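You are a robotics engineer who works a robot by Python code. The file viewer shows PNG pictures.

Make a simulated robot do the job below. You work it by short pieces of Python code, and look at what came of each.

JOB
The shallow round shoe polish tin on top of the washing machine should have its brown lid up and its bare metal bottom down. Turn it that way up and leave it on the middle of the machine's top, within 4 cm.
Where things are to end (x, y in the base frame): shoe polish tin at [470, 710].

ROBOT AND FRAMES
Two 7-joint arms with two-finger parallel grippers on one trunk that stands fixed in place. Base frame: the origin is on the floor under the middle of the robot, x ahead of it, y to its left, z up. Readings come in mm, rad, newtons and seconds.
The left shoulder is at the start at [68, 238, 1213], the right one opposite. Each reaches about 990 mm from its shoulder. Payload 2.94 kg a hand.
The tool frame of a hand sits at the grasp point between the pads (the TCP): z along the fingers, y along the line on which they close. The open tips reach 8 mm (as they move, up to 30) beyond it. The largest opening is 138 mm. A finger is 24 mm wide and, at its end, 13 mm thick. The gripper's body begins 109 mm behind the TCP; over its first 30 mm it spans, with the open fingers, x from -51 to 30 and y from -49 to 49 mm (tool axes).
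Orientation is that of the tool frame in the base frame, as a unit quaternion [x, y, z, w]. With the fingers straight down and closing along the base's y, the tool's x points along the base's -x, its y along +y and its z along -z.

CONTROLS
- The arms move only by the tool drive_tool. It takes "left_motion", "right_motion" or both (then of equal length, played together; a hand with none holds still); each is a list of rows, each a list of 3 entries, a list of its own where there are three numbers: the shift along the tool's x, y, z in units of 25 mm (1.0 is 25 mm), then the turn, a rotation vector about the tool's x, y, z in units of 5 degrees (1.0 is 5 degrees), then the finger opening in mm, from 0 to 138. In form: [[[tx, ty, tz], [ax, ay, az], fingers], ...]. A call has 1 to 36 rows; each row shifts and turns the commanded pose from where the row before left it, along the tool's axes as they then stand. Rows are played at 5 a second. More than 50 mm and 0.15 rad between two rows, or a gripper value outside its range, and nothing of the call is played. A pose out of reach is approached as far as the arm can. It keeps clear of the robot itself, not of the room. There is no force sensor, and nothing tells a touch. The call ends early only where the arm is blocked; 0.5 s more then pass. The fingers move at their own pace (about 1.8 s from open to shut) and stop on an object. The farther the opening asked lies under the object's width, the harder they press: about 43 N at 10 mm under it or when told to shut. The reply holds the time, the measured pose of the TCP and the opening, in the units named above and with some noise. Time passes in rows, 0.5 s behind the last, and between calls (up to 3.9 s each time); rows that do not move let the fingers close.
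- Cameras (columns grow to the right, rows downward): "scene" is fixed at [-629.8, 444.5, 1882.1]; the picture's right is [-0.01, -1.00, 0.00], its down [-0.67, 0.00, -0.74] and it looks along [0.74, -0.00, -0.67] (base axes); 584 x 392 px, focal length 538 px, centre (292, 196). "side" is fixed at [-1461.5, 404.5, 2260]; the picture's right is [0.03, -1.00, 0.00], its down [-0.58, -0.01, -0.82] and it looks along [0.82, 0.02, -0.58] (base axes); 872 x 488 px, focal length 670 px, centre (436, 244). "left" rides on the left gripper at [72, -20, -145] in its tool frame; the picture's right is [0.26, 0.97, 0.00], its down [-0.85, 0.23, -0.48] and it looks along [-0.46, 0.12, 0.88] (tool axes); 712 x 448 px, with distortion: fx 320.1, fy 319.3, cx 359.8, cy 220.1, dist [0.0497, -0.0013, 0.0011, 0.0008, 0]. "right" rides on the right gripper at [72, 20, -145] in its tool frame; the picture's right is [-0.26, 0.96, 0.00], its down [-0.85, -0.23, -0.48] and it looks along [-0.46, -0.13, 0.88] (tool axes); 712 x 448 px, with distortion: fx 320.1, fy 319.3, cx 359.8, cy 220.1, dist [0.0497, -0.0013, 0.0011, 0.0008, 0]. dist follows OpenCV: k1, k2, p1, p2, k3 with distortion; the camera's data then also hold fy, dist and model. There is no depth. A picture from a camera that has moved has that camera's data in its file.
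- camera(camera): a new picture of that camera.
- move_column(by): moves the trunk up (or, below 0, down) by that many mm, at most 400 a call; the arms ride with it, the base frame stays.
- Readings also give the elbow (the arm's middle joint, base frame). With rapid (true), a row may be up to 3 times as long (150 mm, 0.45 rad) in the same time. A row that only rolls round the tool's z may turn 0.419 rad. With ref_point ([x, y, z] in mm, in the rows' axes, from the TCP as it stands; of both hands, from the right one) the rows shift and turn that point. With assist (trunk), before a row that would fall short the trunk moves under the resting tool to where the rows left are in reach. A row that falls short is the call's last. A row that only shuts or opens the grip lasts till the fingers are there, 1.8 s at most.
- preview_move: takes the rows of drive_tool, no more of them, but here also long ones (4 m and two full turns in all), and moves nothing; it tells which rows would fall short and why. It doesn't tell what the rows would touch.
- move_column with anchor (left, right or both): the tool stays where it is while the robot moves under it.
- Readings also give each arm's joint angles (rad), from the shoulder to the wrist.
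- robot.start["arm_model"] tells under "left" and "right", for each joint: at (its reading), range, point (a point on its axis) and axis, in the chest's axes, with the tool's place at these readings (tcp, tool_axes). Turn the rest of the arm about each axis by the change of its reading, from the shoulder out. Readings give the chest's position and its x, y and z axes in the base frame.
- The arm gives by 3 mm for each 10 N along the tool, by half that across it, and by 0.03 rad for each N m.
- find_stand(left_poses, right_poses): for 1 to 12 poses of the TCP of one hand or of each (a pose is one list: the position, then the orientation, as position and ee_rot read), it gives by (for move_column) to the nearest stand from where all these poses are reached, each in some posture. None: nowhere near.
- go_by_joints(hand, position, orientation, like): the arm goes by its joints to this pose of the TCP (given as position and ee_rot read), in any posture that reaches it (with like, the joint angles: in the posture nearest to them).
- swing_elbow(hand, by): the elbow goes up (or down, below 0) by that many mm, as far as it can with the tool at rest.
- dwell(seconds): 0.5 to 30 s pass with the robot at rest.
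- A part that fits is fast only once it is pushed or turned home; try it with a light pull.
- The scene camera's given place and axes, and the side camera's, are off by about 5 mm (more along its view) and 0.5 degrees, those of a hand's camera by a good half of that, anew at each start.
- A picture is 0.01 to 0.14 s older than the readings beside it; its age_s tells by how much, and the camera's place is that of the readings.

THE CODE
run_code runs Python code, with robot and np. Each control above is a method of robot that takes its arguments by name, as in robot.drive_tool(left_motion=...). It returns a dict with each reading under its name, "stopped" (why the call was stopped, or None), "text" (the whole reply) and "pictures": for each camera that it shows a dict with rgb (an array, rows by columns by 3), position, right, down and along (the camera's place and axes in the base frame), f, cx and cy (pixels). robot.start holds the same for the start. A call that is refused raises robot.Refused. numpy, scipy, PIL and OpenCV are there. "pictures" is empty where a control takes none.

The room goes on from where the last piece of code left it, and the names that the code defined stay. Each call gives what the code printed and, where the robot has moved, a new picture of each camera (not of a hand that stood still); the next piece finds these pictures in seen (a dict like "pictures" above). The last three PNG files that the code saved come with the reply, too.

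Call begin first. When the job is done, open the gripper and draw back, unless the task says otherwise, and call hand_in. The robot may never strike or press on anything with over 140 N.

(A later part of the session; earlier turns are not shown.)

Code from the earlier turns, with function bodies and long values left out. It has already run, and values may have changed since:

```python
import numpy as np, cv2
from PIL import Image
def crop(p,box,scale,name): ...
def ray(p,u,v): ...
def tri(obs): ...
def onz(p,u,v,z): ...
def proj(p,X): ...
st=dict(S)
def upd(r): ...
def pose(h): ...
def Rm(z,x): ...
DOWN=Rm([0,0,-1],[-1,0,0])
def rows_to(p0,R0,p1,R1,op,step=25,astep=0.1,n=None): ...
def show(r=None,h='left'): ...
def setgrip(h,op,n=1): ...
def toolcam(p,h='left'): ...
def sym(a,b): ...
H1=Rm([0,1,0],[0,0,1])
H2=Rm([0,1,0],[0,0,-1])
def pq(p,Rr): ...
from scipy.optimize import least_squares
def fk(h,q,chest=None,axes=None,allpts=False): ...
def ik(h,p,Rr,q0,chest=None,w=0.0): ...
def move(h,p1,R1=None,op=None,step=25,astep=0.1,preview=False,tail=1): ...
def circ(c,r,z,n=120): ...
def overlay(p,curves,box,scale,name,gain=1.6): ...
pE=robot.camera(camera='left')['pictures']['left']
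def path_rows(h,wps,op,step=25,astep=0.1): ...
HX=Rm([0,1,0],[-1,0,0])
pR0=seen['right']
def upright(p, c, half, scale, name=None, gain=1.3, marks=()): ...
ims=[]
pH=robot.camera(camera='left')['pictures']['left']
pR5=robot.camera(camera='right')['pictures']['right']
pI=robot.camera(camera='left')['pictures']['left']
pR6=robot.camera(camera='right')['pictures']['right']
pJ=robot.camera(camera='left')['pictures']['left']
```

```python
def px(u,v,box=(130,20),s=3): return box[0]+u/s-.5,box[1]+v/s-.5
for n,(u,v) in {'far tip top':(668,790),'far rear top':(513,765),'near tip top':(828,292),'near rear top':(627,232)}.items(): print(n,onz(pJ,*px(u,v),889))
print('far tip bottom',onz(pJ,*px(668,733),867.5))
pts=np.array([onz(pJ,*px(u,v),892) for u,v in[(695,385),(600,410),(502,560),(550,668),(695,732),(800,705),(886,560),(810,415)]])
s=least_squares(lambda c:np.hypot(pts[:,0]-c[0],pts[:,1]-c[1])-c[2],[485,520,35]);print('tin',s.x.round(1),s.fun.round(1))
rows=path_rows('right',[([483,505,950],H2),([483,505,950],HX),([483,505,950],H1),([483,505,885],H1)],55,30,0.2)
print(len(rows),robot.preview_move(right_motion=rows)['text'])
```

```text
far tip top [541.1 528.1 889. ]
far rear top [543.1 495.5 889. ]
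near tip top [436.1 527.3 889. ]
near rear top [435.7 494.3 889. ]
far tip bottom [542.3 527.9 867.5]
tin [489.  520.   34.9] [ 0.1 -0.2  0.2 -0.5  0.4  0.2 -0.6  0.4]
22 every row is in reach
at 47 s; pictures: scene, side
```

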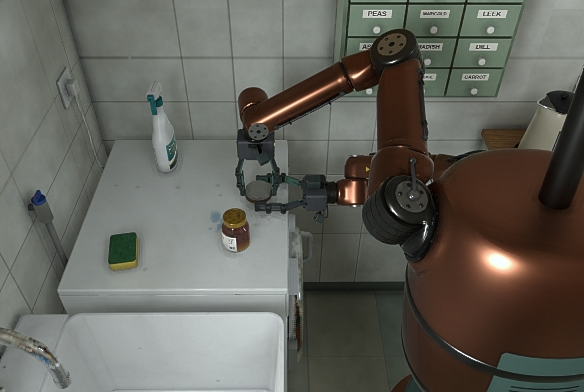

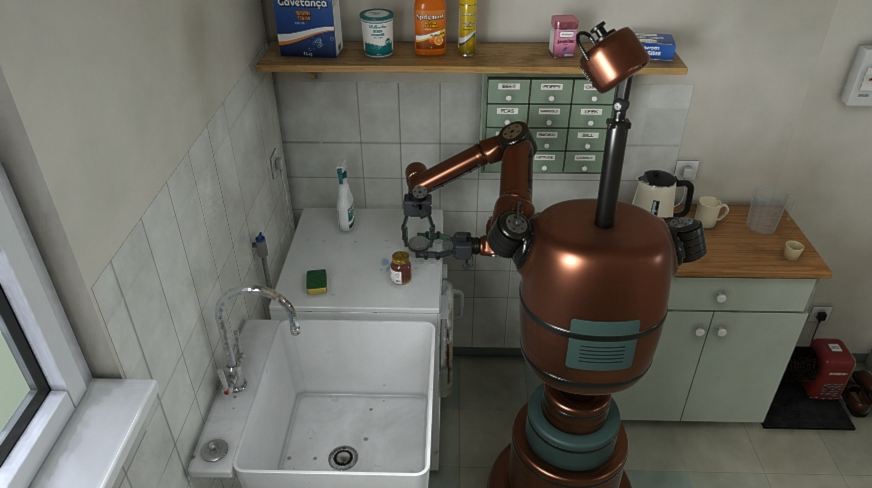

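```python
move('left',[485,516,902],DOWN,step=2,tail=1)
setgrip('right',84,2)
pR7=robot.camera(camera='right')['pictures']['right']
pK=robot.camera(camera='left')['pictures']['left']
overlay(pK,[],(130,20,530,330),3,'b.png')
upright(pR7,[483,470,885],(75,45),8,'a.png')
TR=toolcam(pR7,'right');print(TR['position'])
def r2(u,v): return 711-(u/2-.25),447-(v/2-.25)
def symc(C,a,b):
    o1,d1=ray(C,*a);o2,d2=ray(C,*b);m=np.array([1,-1,1]);o2=o2*m;d2=d2*m
    A=np.zeros((3,3));bb=np.zeros(3)
    for o,d in((o1,d1),(o2,d2)):
        M=np.eye(3)-np.outer(d,d);A+=M;bb+=M@o
    X=np.linalg.solve(A,bb);return X.round(1),round(np.linalg.norm(M@(X-o2)),1)
print('kn2',symc(TR,r2(338,463),r2(1045,302)),'kn1',symc(TR,r2(432,545),r2(965,413)),'tip',symc(TR,r2(535,575),r2(878,489)),'tipfar',symc(TR,r2(524,503),r2(848,424)))
for uv in[(667,432),(762,408)]:
    o,d=ray(pR6,*r2(*uv));print((o+d*(480.5-o[1])/d[1]).round(1))
```

```text
left t 48.0 pos [485.3 513.5 902.8] z [ 0.004 -0.002 -1.   ] x [-1.    -0.    -0.004] open 74.9 stopped None
   q [2.011, 0.225, 2.299, 2.011, 1.435, 1.098, 1.431] elbow [433.2, 193.7, 1312.3] chest [30.4, 1.8, 1183.4]
right t 48.7 pos [484.3 505.2 877.4] z [-0.002  1.     0.002] x [-0.     0.002 -1.   ] open 84.3 stopped None
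   q [1.428, -0.367, -1.623, 0.367, -2.564, -0.658, -2.248] elbow [333.1, -12.0, 1061.2] chest [30.4, 1.7, 1183.4]
[  72.21149398   19.48850602 -144.30602299]
kn2 (array([  8.4,  64.5, -50. ]), np.float64(0.2)) kn1 (array([  8. ,  64. , -10.4]), np.float64(0.2)) tip (array([ 9. , 49. , 21.8]), np.float64(0.2)) tipfar (array([-14.1,  49.5,  23.6]), np.float64(0.2))
[474.9 480.5 875.2]
[496.7 480.5 875.6]
at 49 s; pictures: scene, right, left, side, b.png, a.png
```

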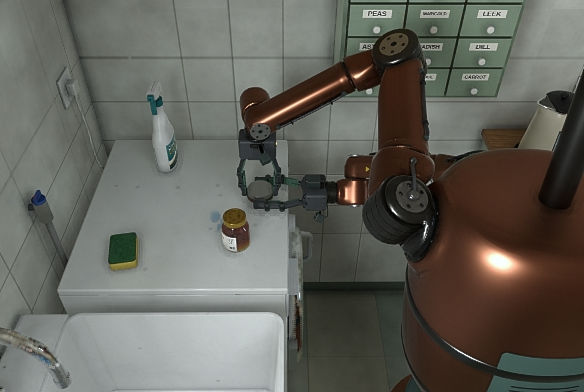

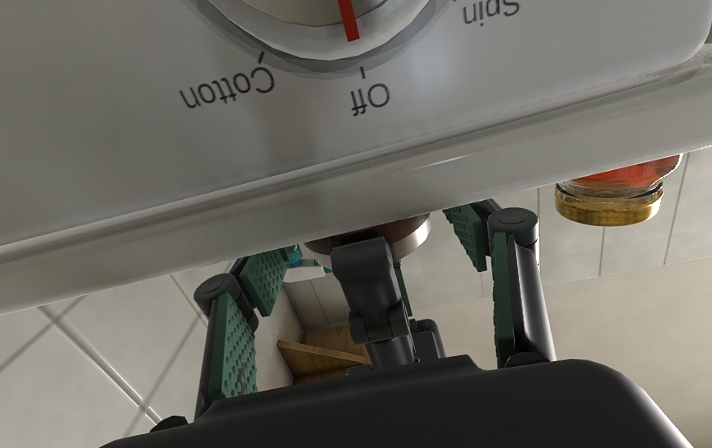

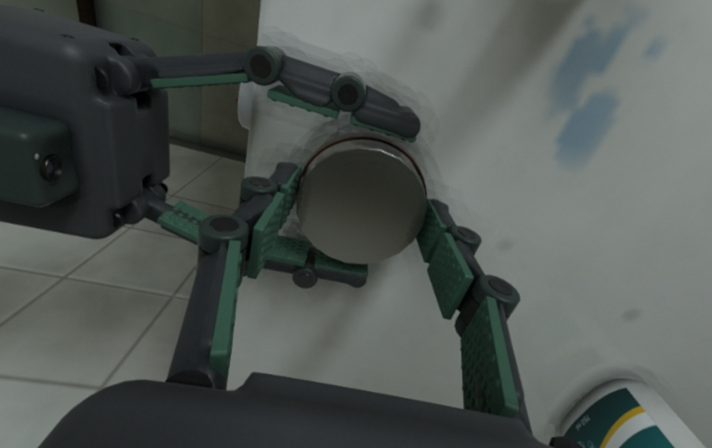

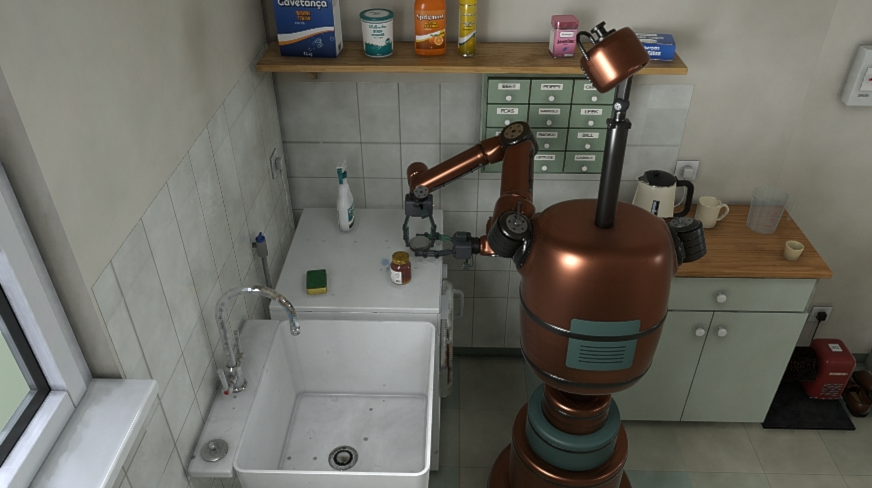

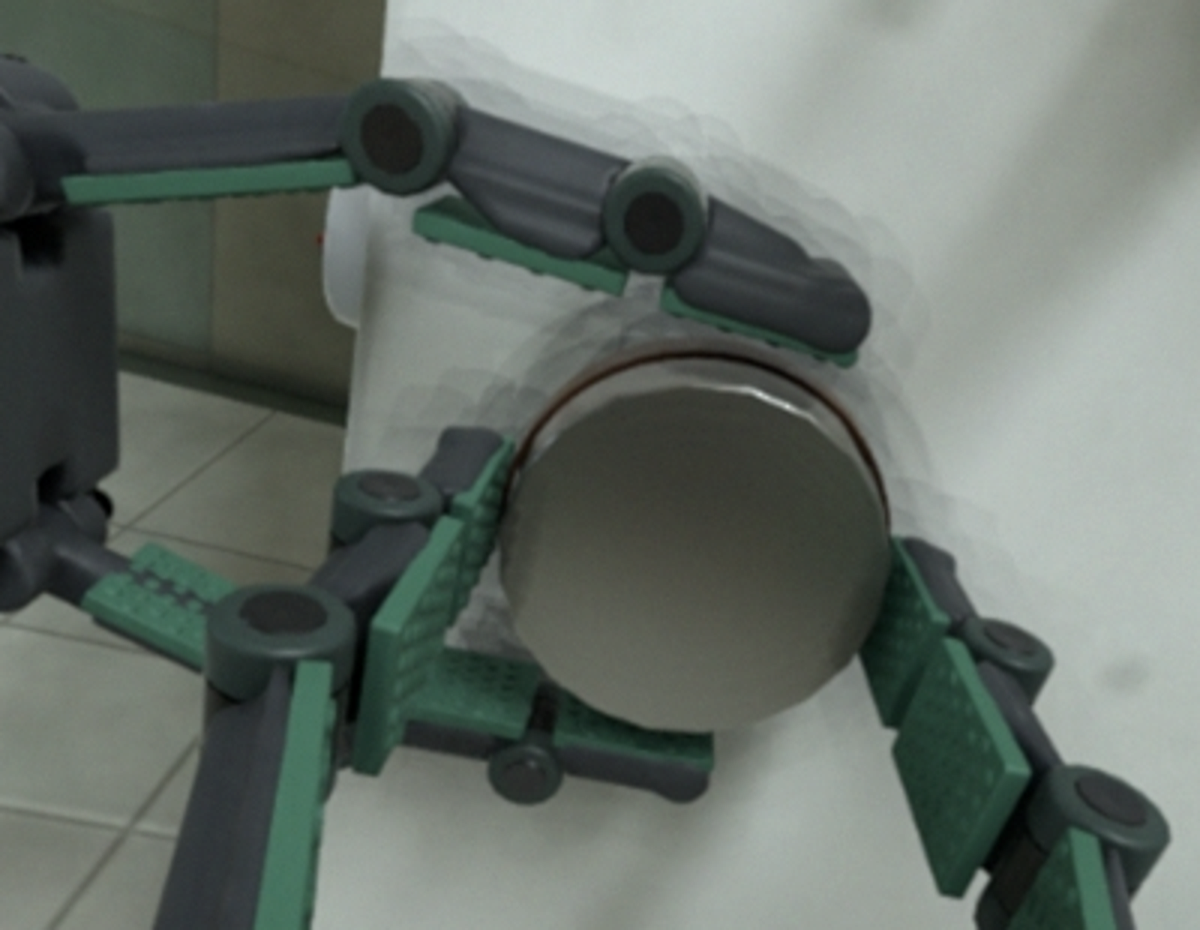

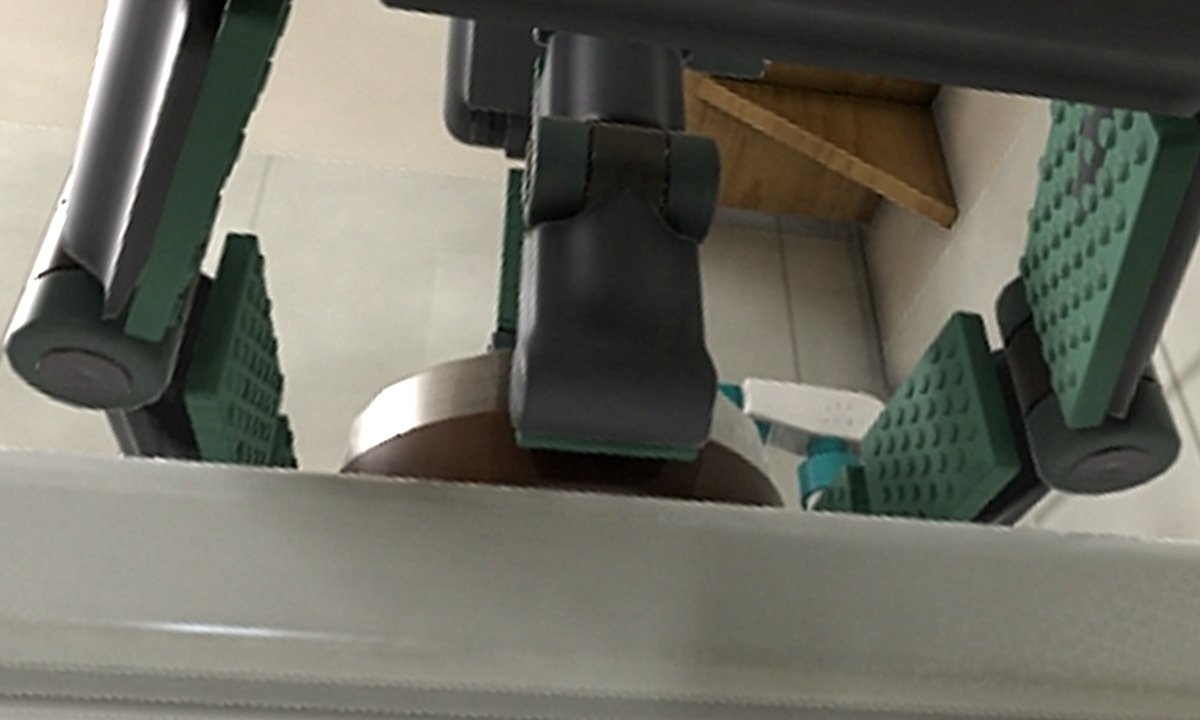

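```python
setgrip('right',55,2)
for i in range(3):
    r=upd(robot.dwell(seconds=0.8));print(st['time_s'],st['right_opening'],st['right_position'],st['left_opening'],st['left_position'])
pK=robot.camera(camera='left')['pictures']['left']
overlay(pK,[],(130,20,530,330),3,'b.png')
```

```text
right t 49.9 pos [483.9 505.2 877.1] z [-0.002  1.     0.002] x [-0.     0.002 -1.   ] open 75.8 stopped None
   q [1.426, -0.367, -1.623, 0.368, -2.564, -0.658, -2.25] elbow [333.1, -12.0, 1061.2] chest [30.4, 1.7, 1183.4]
50.7 75.8 [483.9, 505.2, 877.1] 74.9 [485.6, 513.7, 902.9]
51.5 75.8 [483.9, 505.1, 877.1] 74.9 [485.7, 513.7, 902.9]
52.3 75.8 [483.9, 505.2, 877.1] 74.9 [485.6, 513.7, 902.9]
at 52 s; pictures: scene, right, side, b.png
```

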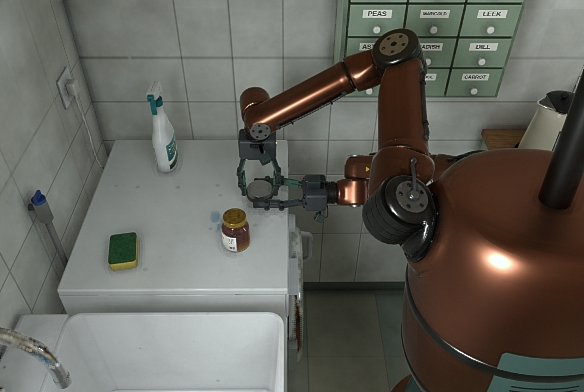

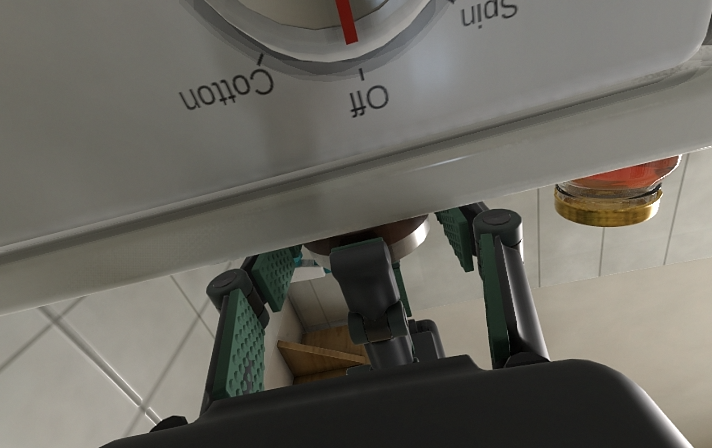

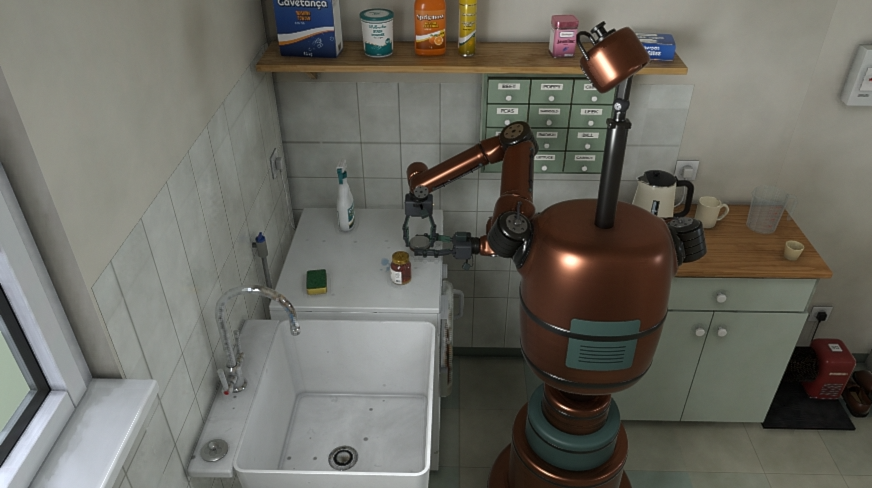

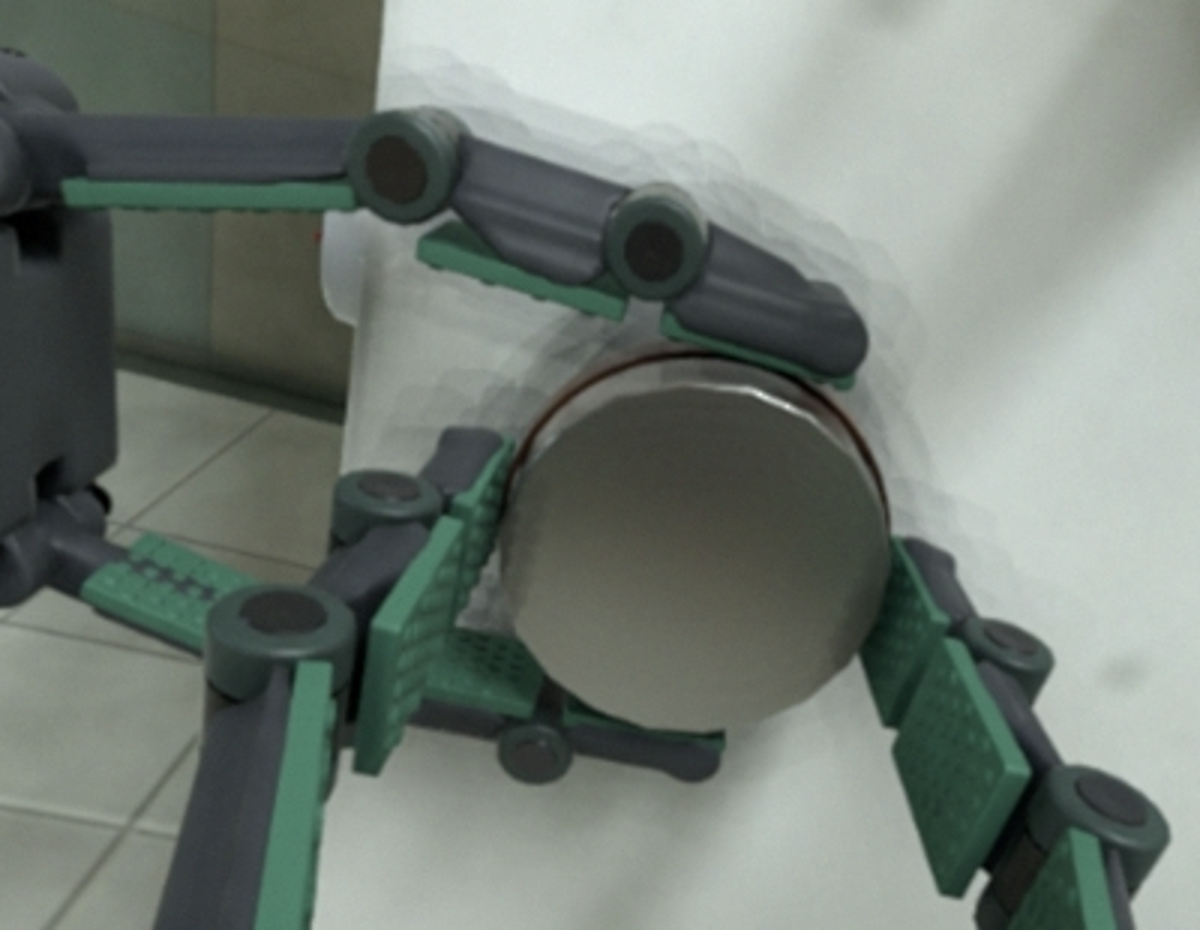

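```python
setgrip('left',92,3)
r=upd(robot.dwell(seconds=1.0));print(st['right_opening'])
move('left',[485,516,950],DOWN,step=8,tail=0)
pL=robot.camera(camera='left')['pictures']['left']
overlay(pL,[],(130,20,530,330),3,'b.png')
print(st['right_opening'])
move('left',[485,530,1075],DOWN,step=20,tail=1)
print(st['right_opening'])
```

```text
left t 53.5 pos [485.2 513.3 903.2] z [ 0.004  0.    -1.   ] x [-1.     0.    -0.004] open 91.9 stopped None
   q [2.011, 0.225, 2.299, 2.012, 1.435, 1.098, 1.431] elbow [433.2, 193.7, 1312.3] chest [30.4, 1.7, 1183.4]
75.8
left t 56.1 pos [484.7 515.7 949.8] z [ 0.006  0.    -1.   ] x [-1.     0.    -0.006] open 91.9 stopped None
   q [2.073, 0.22, 2.218, 2.014, 1.344, 1.162, 1.464] elbow [421.7, 186.9, 1338.7] chest [30.2, 1.6, 1183.4]
75.8
left t 58.3 pos [ 484.2  530.7 1075.6] z [ 0.004  0.    -1.   ] x [-1.     0.    -0.004] open 91.9 stopped None
   q [2.217, 0.26, 2.016, 1.913, 1.101, 1.342, 1.555] elbow [392.8, 188.9, 1397.2] chest [30.5, 1.7, 1183.8]
75.8
at 58 s; pictures: scene, right, left, side, b.png
```

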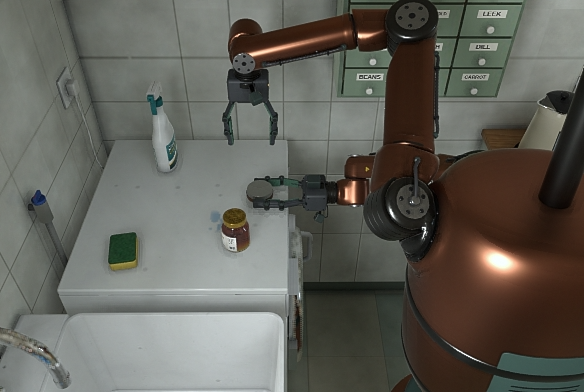

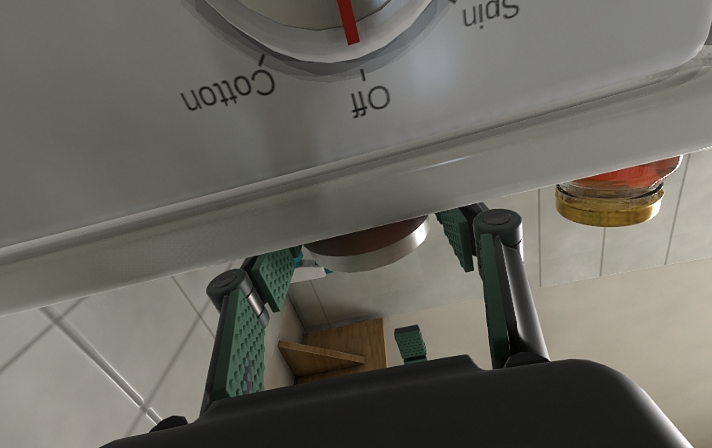

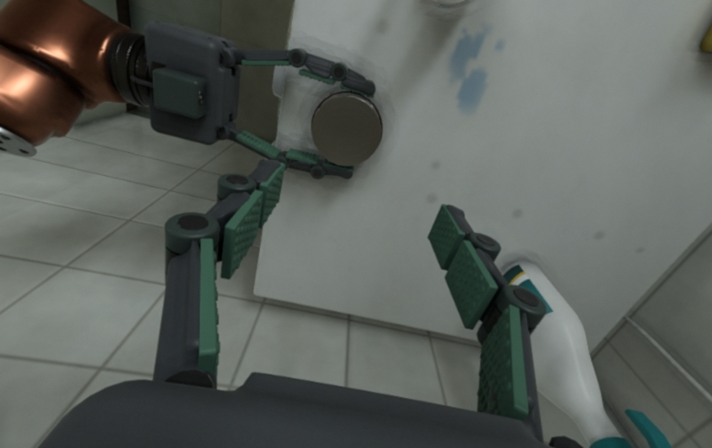

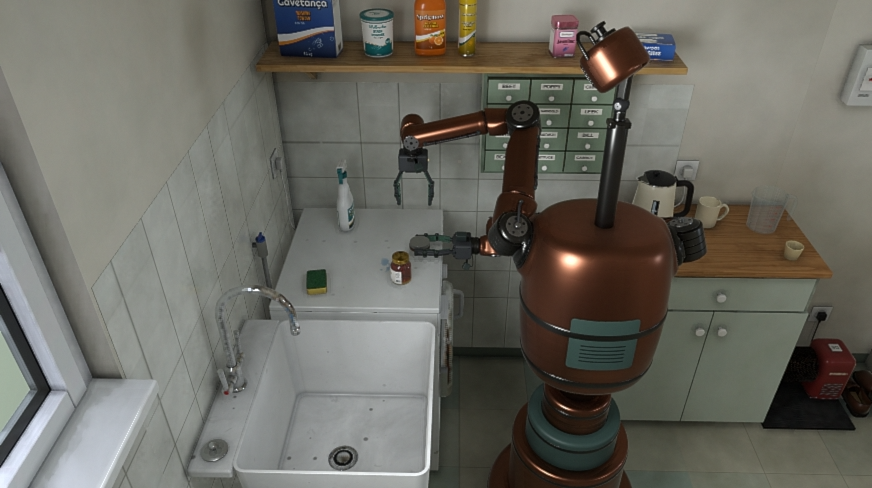

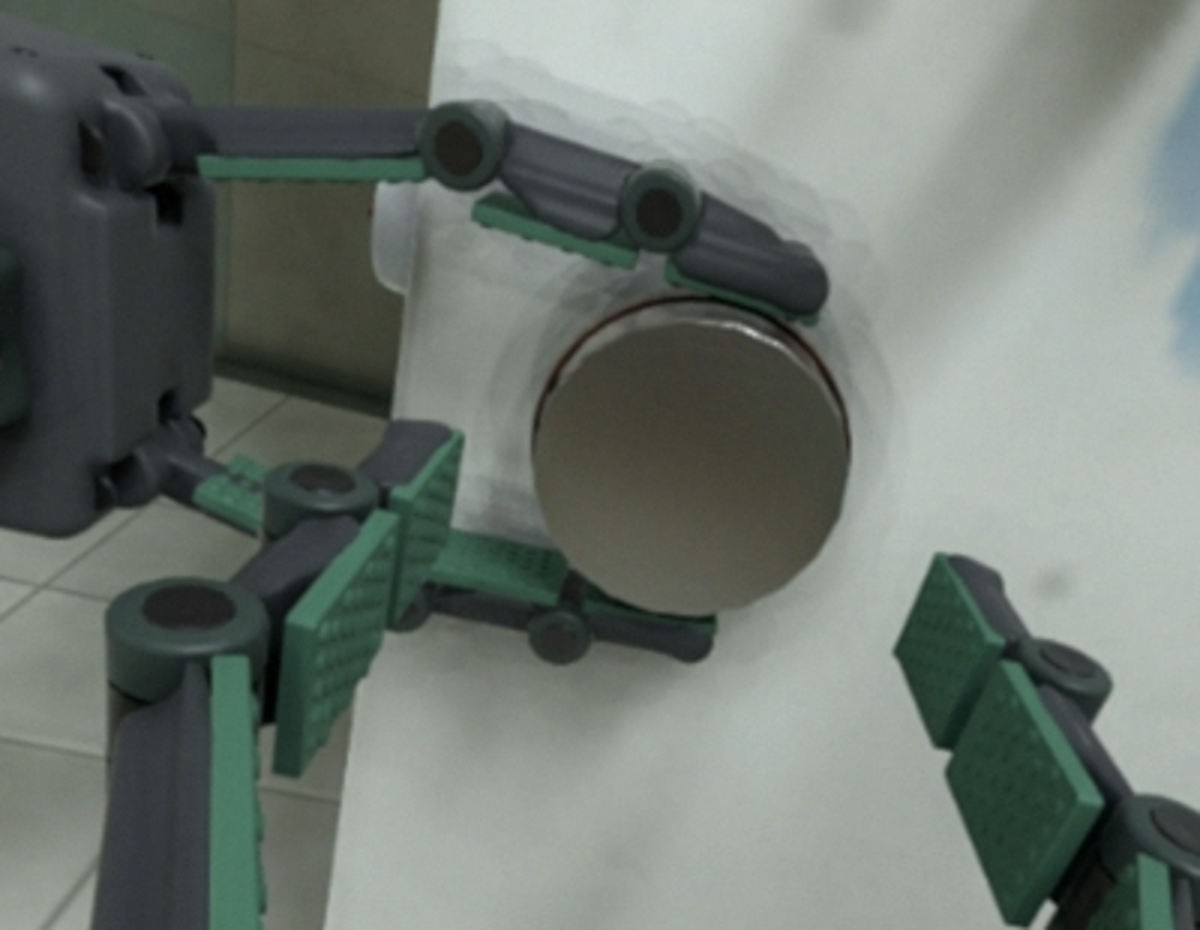

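```python
move('right',[483,503,945],H2,step=7,tail=1)
assert st['right_opening']>74
move('right',[483,503,945],HX,astep=0.08,tail=0)
assert st['right_opening']>74
move('right',[483,503,945],H1,astep=0.08,tail=2)
pR8=robot.camera(camera='right')['pictures']['right']
Image.fromarray(pR8['rgb']).resize((1424,896),Image.BICUBIC).save('a.png')
pM=robot.camera(camera='left')['pictures']['left']
overlay(pM,[],(130,20,530,330),3,'b.png')
```

```text
right t 60.8 pos [485.4 504.  945. ] z [-0.004  1.     0.002] x [-0.002  0.002 -1.   ] open 75.8 stopped None
   q [1.543, -0.204, -1.587, 0.681, -2.44, -0.499, -2.313] elbow [379.3, -45.5, 1106.3] chest [30.2, 1.6, 1183.9]
right t 65.3 pos [483.5 505.  945.7] z [ 0.  1. -0.] x [-1.     0.    -0.006] open 75.8 stopped None
   q [1.611, -0.225, -1.756, 0.649, -2.178, -0.565, -0.826] elbow [375.2, -35.6, 1122.6] chest [30.2, 1.8, 1183.9]
right t 69.8 pos [484.5 503.6 945.2] z [ 0.001  1.    -0.001] x [-0.007  0.001  1.   ] open 75.8 stopped None
   q [1.656, -0.244, -1.88, 0.628, -2.007, -0.618, 0.714] elbow [371.5, -26.0, 1129.7] chest [30.2, 1.7, 1183.9]
at 70 s; pictures: scene, right, side, a.png, b.png
```

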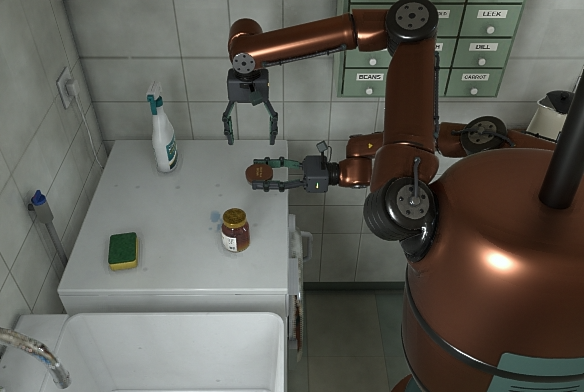

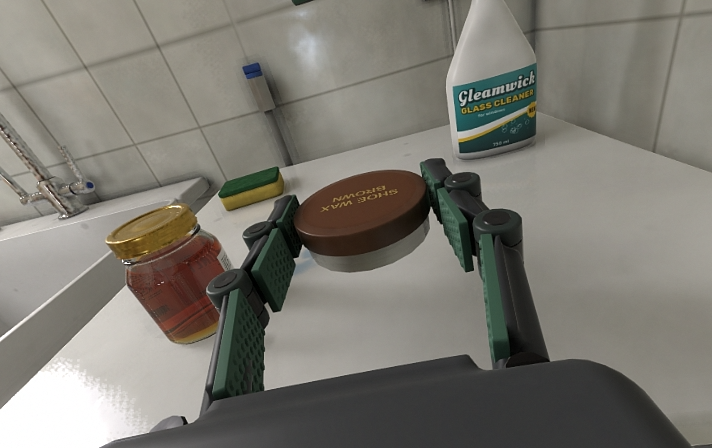

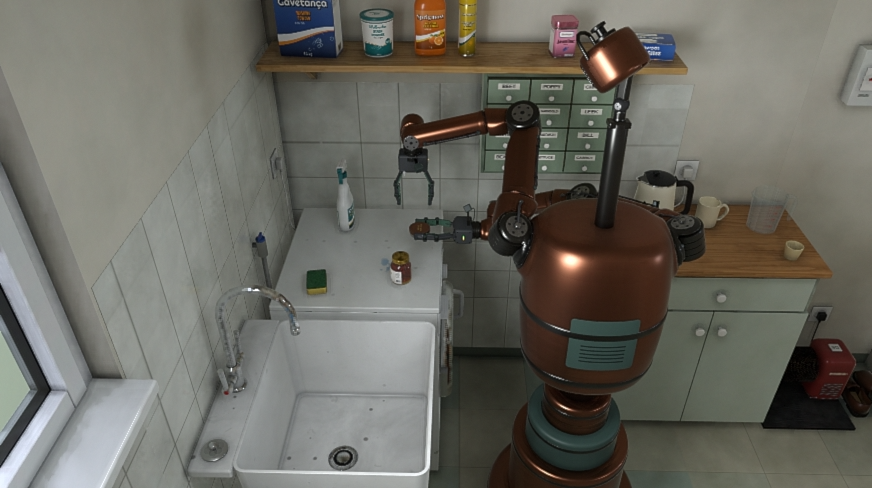

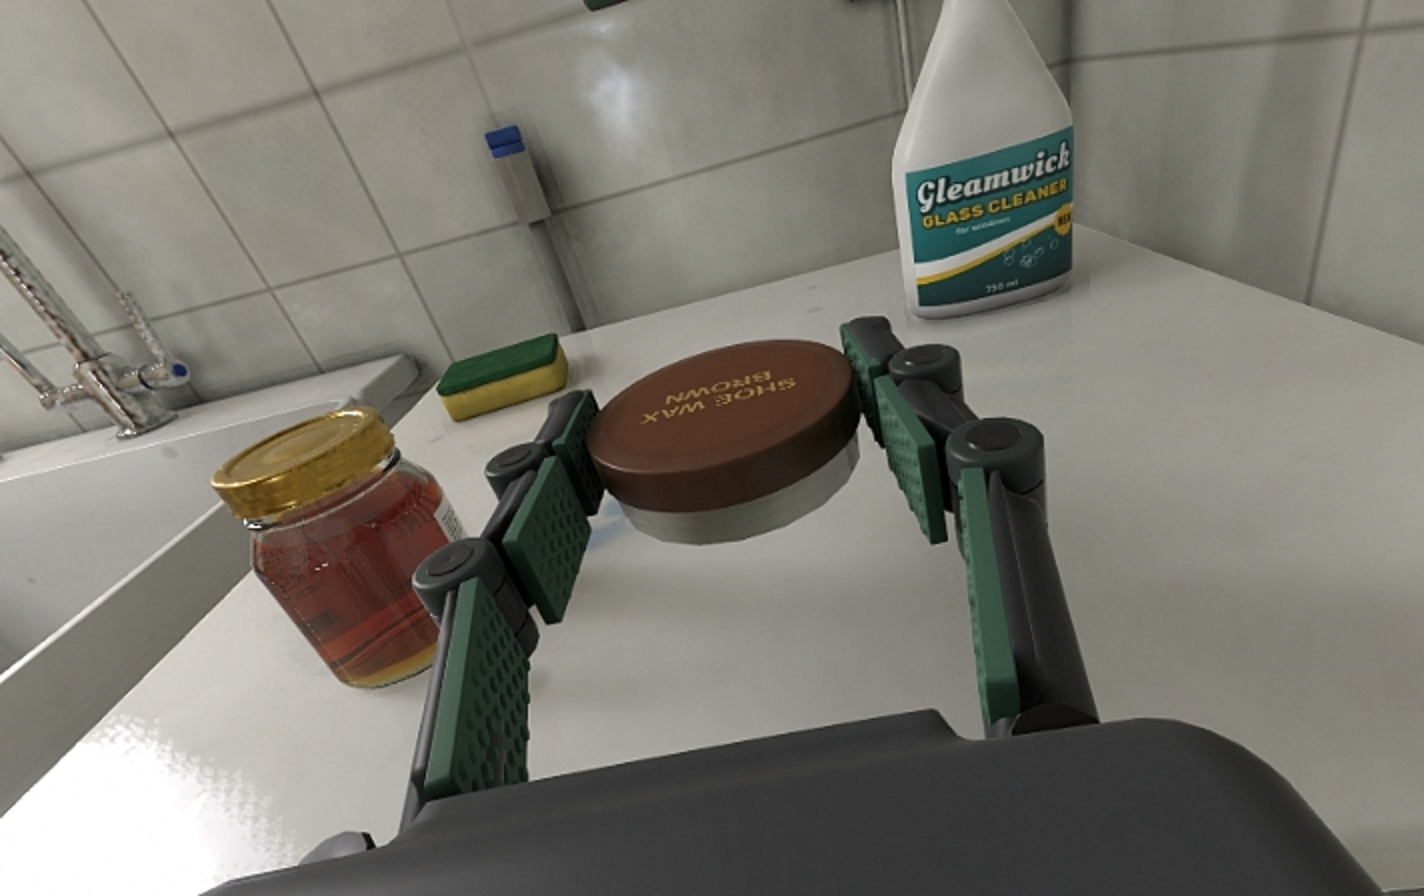

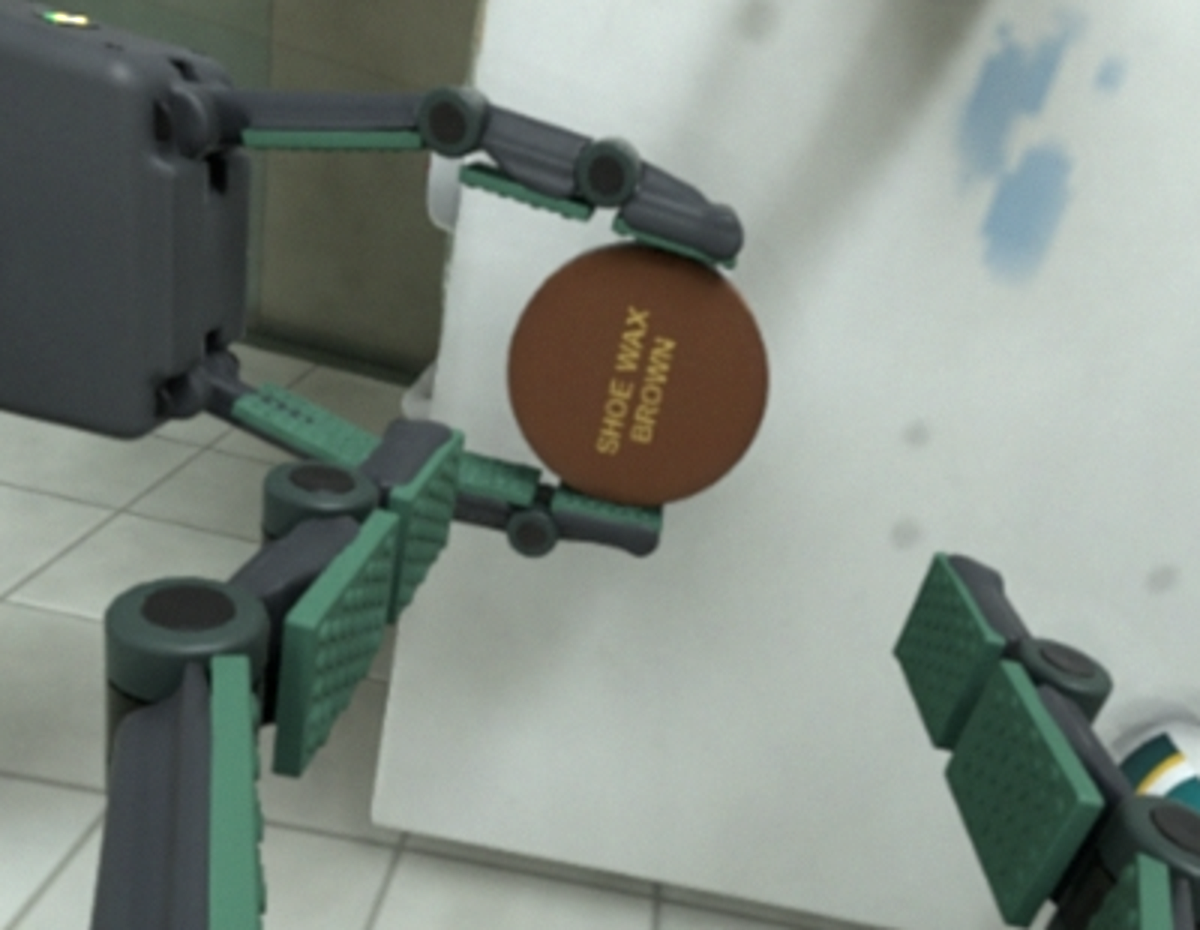

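```python
move('right',[483,503,892],H1,step=7,tail=2)
pr=np.array(st['right_position'])
move('left',[pr[0],pr[1]+9,960],DOWN,op=96,step=15,tail=1)
pN=robot.camera(camera='left')['pictures']['left']
cs=[(circ([pr[0]+4.5,pr[1]+9.5],38,pr[2]+6+3),(255,0,0))]
overlay(pN,cs,(130,20,530,330),3,'b.png')
pR9=robot.camera(camera='right')['pictures']['right']
cs=[(circ([pr[0],pr[1]+8.4],38,pr[2]+6-2.5),(255,0,0)),(circ([pr[0],pr[1]+8.4],35.5,pr[2]-16-2.5),(0,255,0))]
overlay(pR9,cs,(230,60,510,300),4,'a.png',1.2)
```

```text
right t 71.9 pos [483.  502.9 892.2] z [0. 1. 0.] x [-0.008  0.     1.   ] open 75.8 stopped None
   q [1.539, -0.347, -1.951, 0.429, -2.08, -0.696, 0.775] elbow [345.5, -10.0, 1085.2] chest [30.3, 1.7, 1183.9]
left t 74.2 pos [483.  511.6 961.6] z [ 0.004 -0.002 -1.   ] x [-1.    -0.    -0.004] open 95.5 stopped None
   q [2.101, 0.215, 2.206, 2.026, 1.316, 1.169, 1.473] elbow [418.8, 183.6, 1346.9] chest [31.3, 0.7, 1181.9]
at 74 s; pictures: scene, right, left, side, b.png, a.png
```

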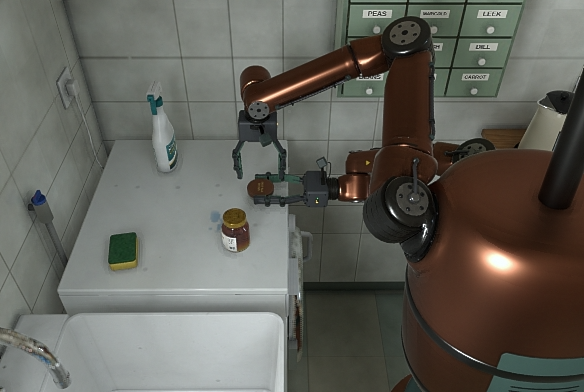

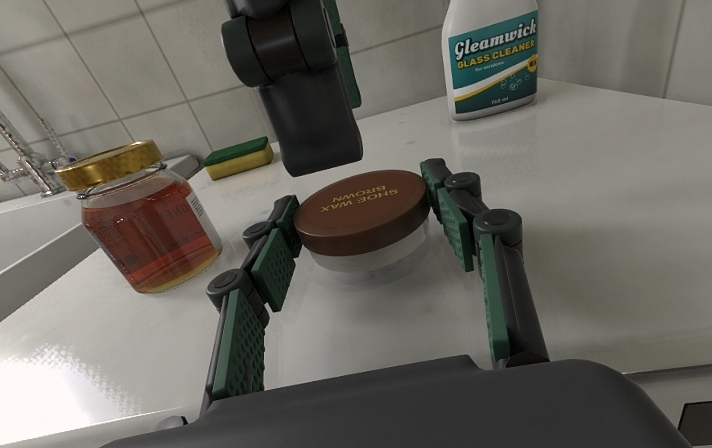

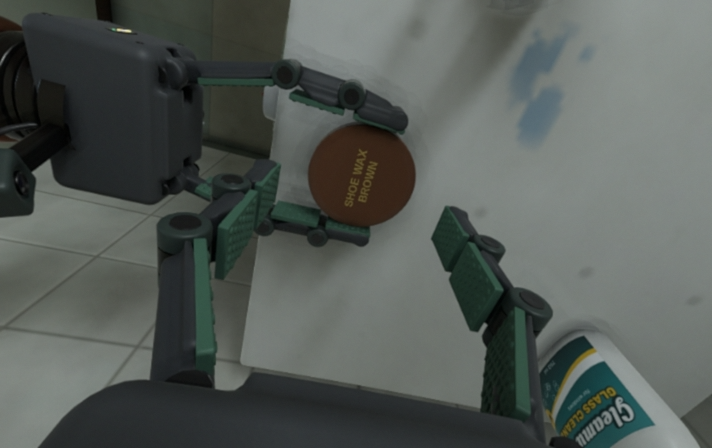

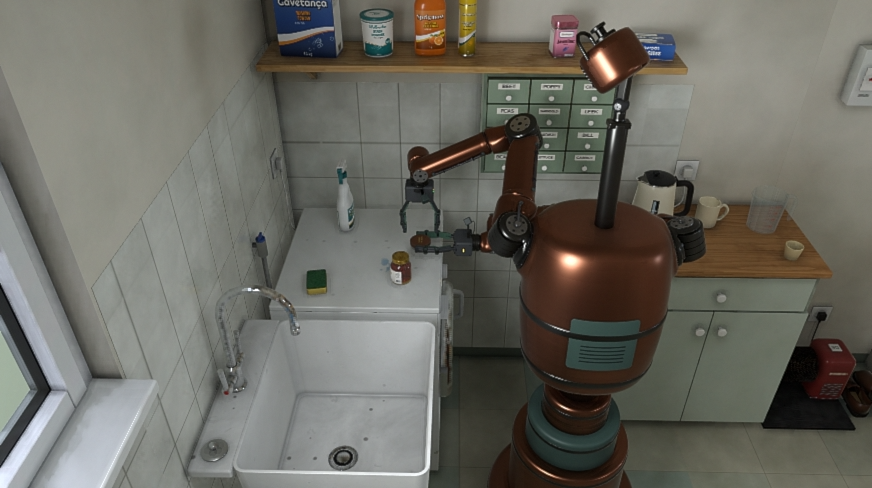

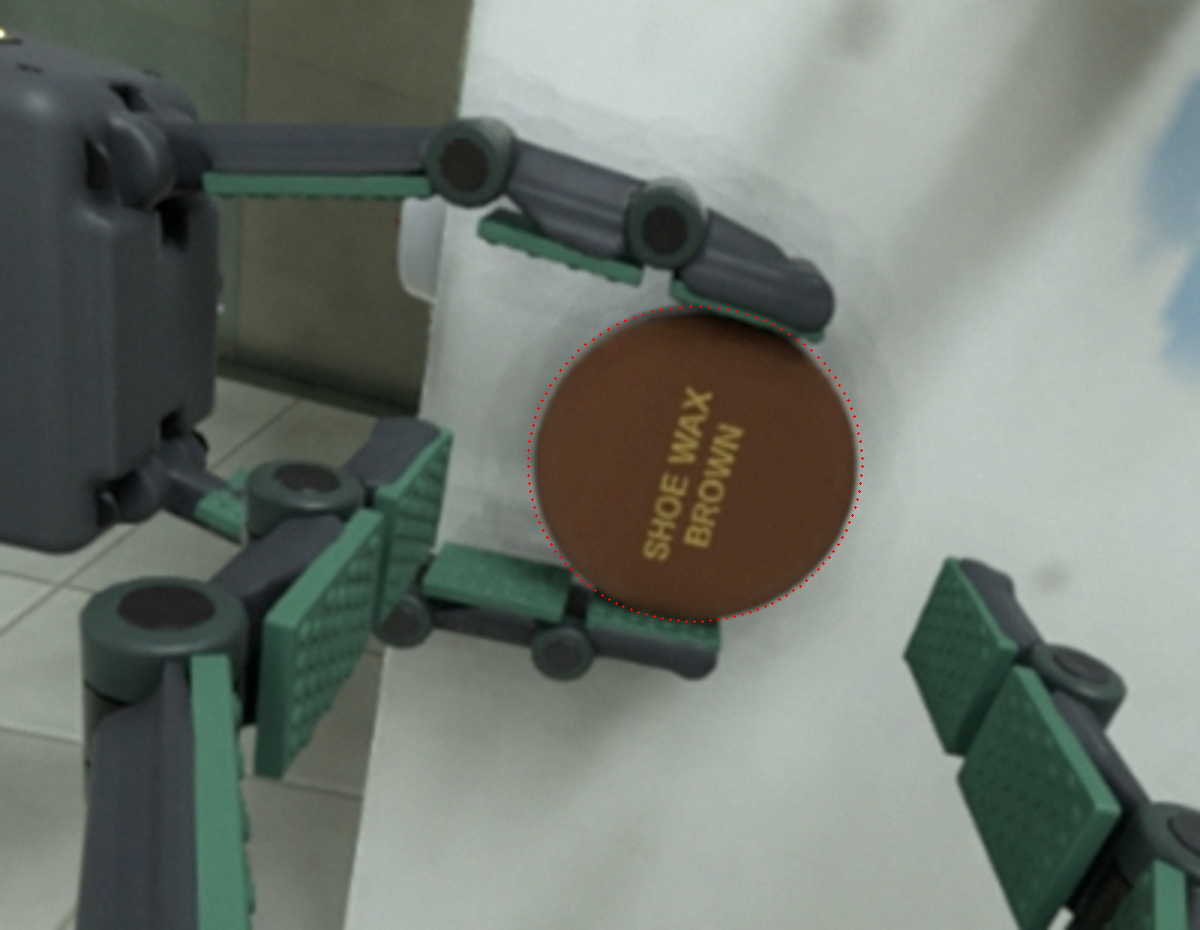

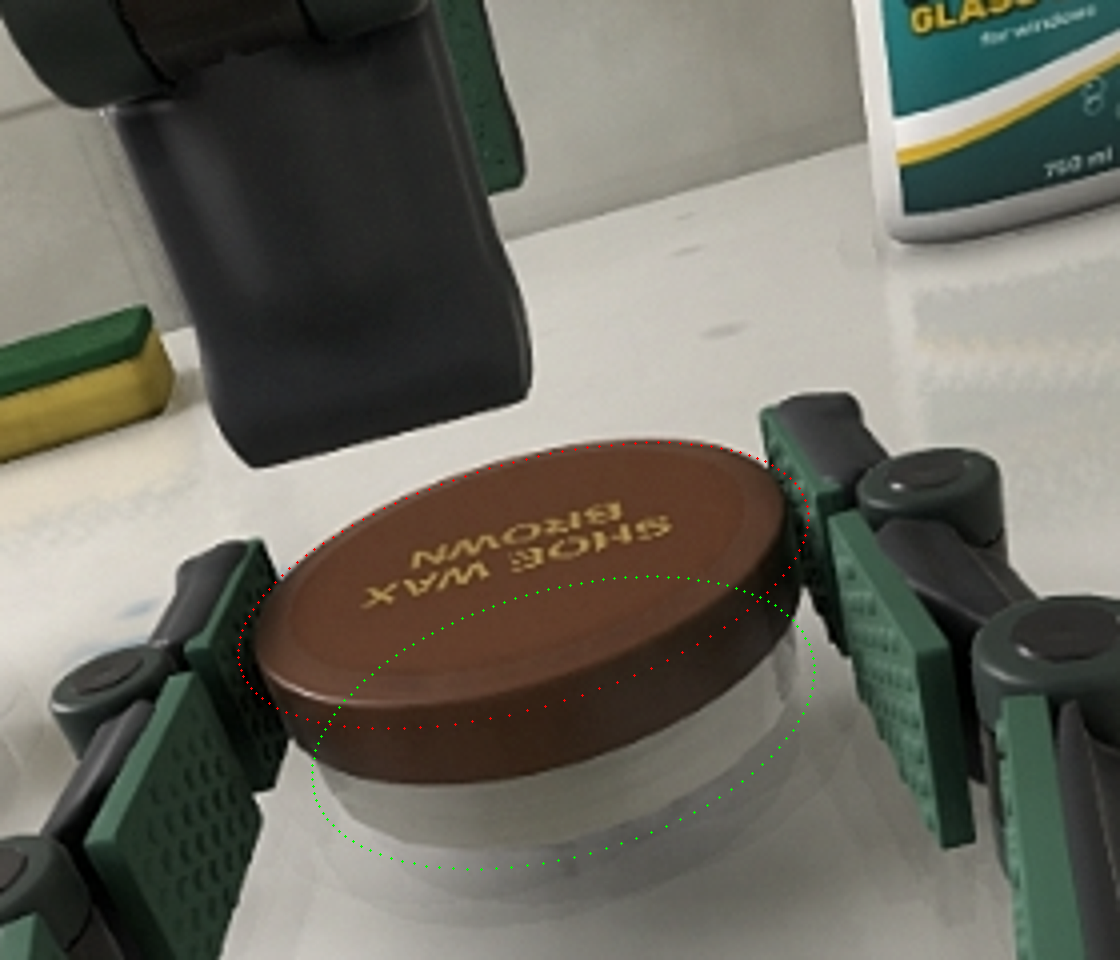

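```python
move('left',[483,512.8,907.5],DOWN,op=92,step=7,tail=2)
setgrip('left',84,2)
pN=robot.camera(camera='left')['pictures']['left']
overlay(pN,[],(130,20,530,330),3,'b.png')
pR9=robot.camera(camera='right')['pictures']['right']
overlay(pR9,[],(230,80,510,320),4,'a.png',1.2)
print(st['right_position'],st['right_opening'])
```

```text
left t 76.8 pos [484.3 511.1 907.2] z [ 0.004 -0.002 -1.   ] x [-1.    -0.    -0.004] open 92.0 stopped None
   q [2.021, 0.229, 2.306, 2.016, 1.424, 1.089, 1.435] elbow [429.8, 196.6, 1318.3] chest [30.2, 0.4, 1185.7]
left t 77.6 pos [484.7 511.5 906.6] z [ 0.002 -0.    -1.   ] x [-1.     0.002 -0.002] open 84.2 stopped None
   q [2.023, 0.227, 2.304, 2.014, 1.422, 1.091, 1.438] elbow [425.9, 191.4, 1320.4] chest [29.7, 1.1, 1184.5]
[482.9, 502.8, 893.1] 75.8
at 78 s; pictures: scene, left, side, b.png, a.png
```

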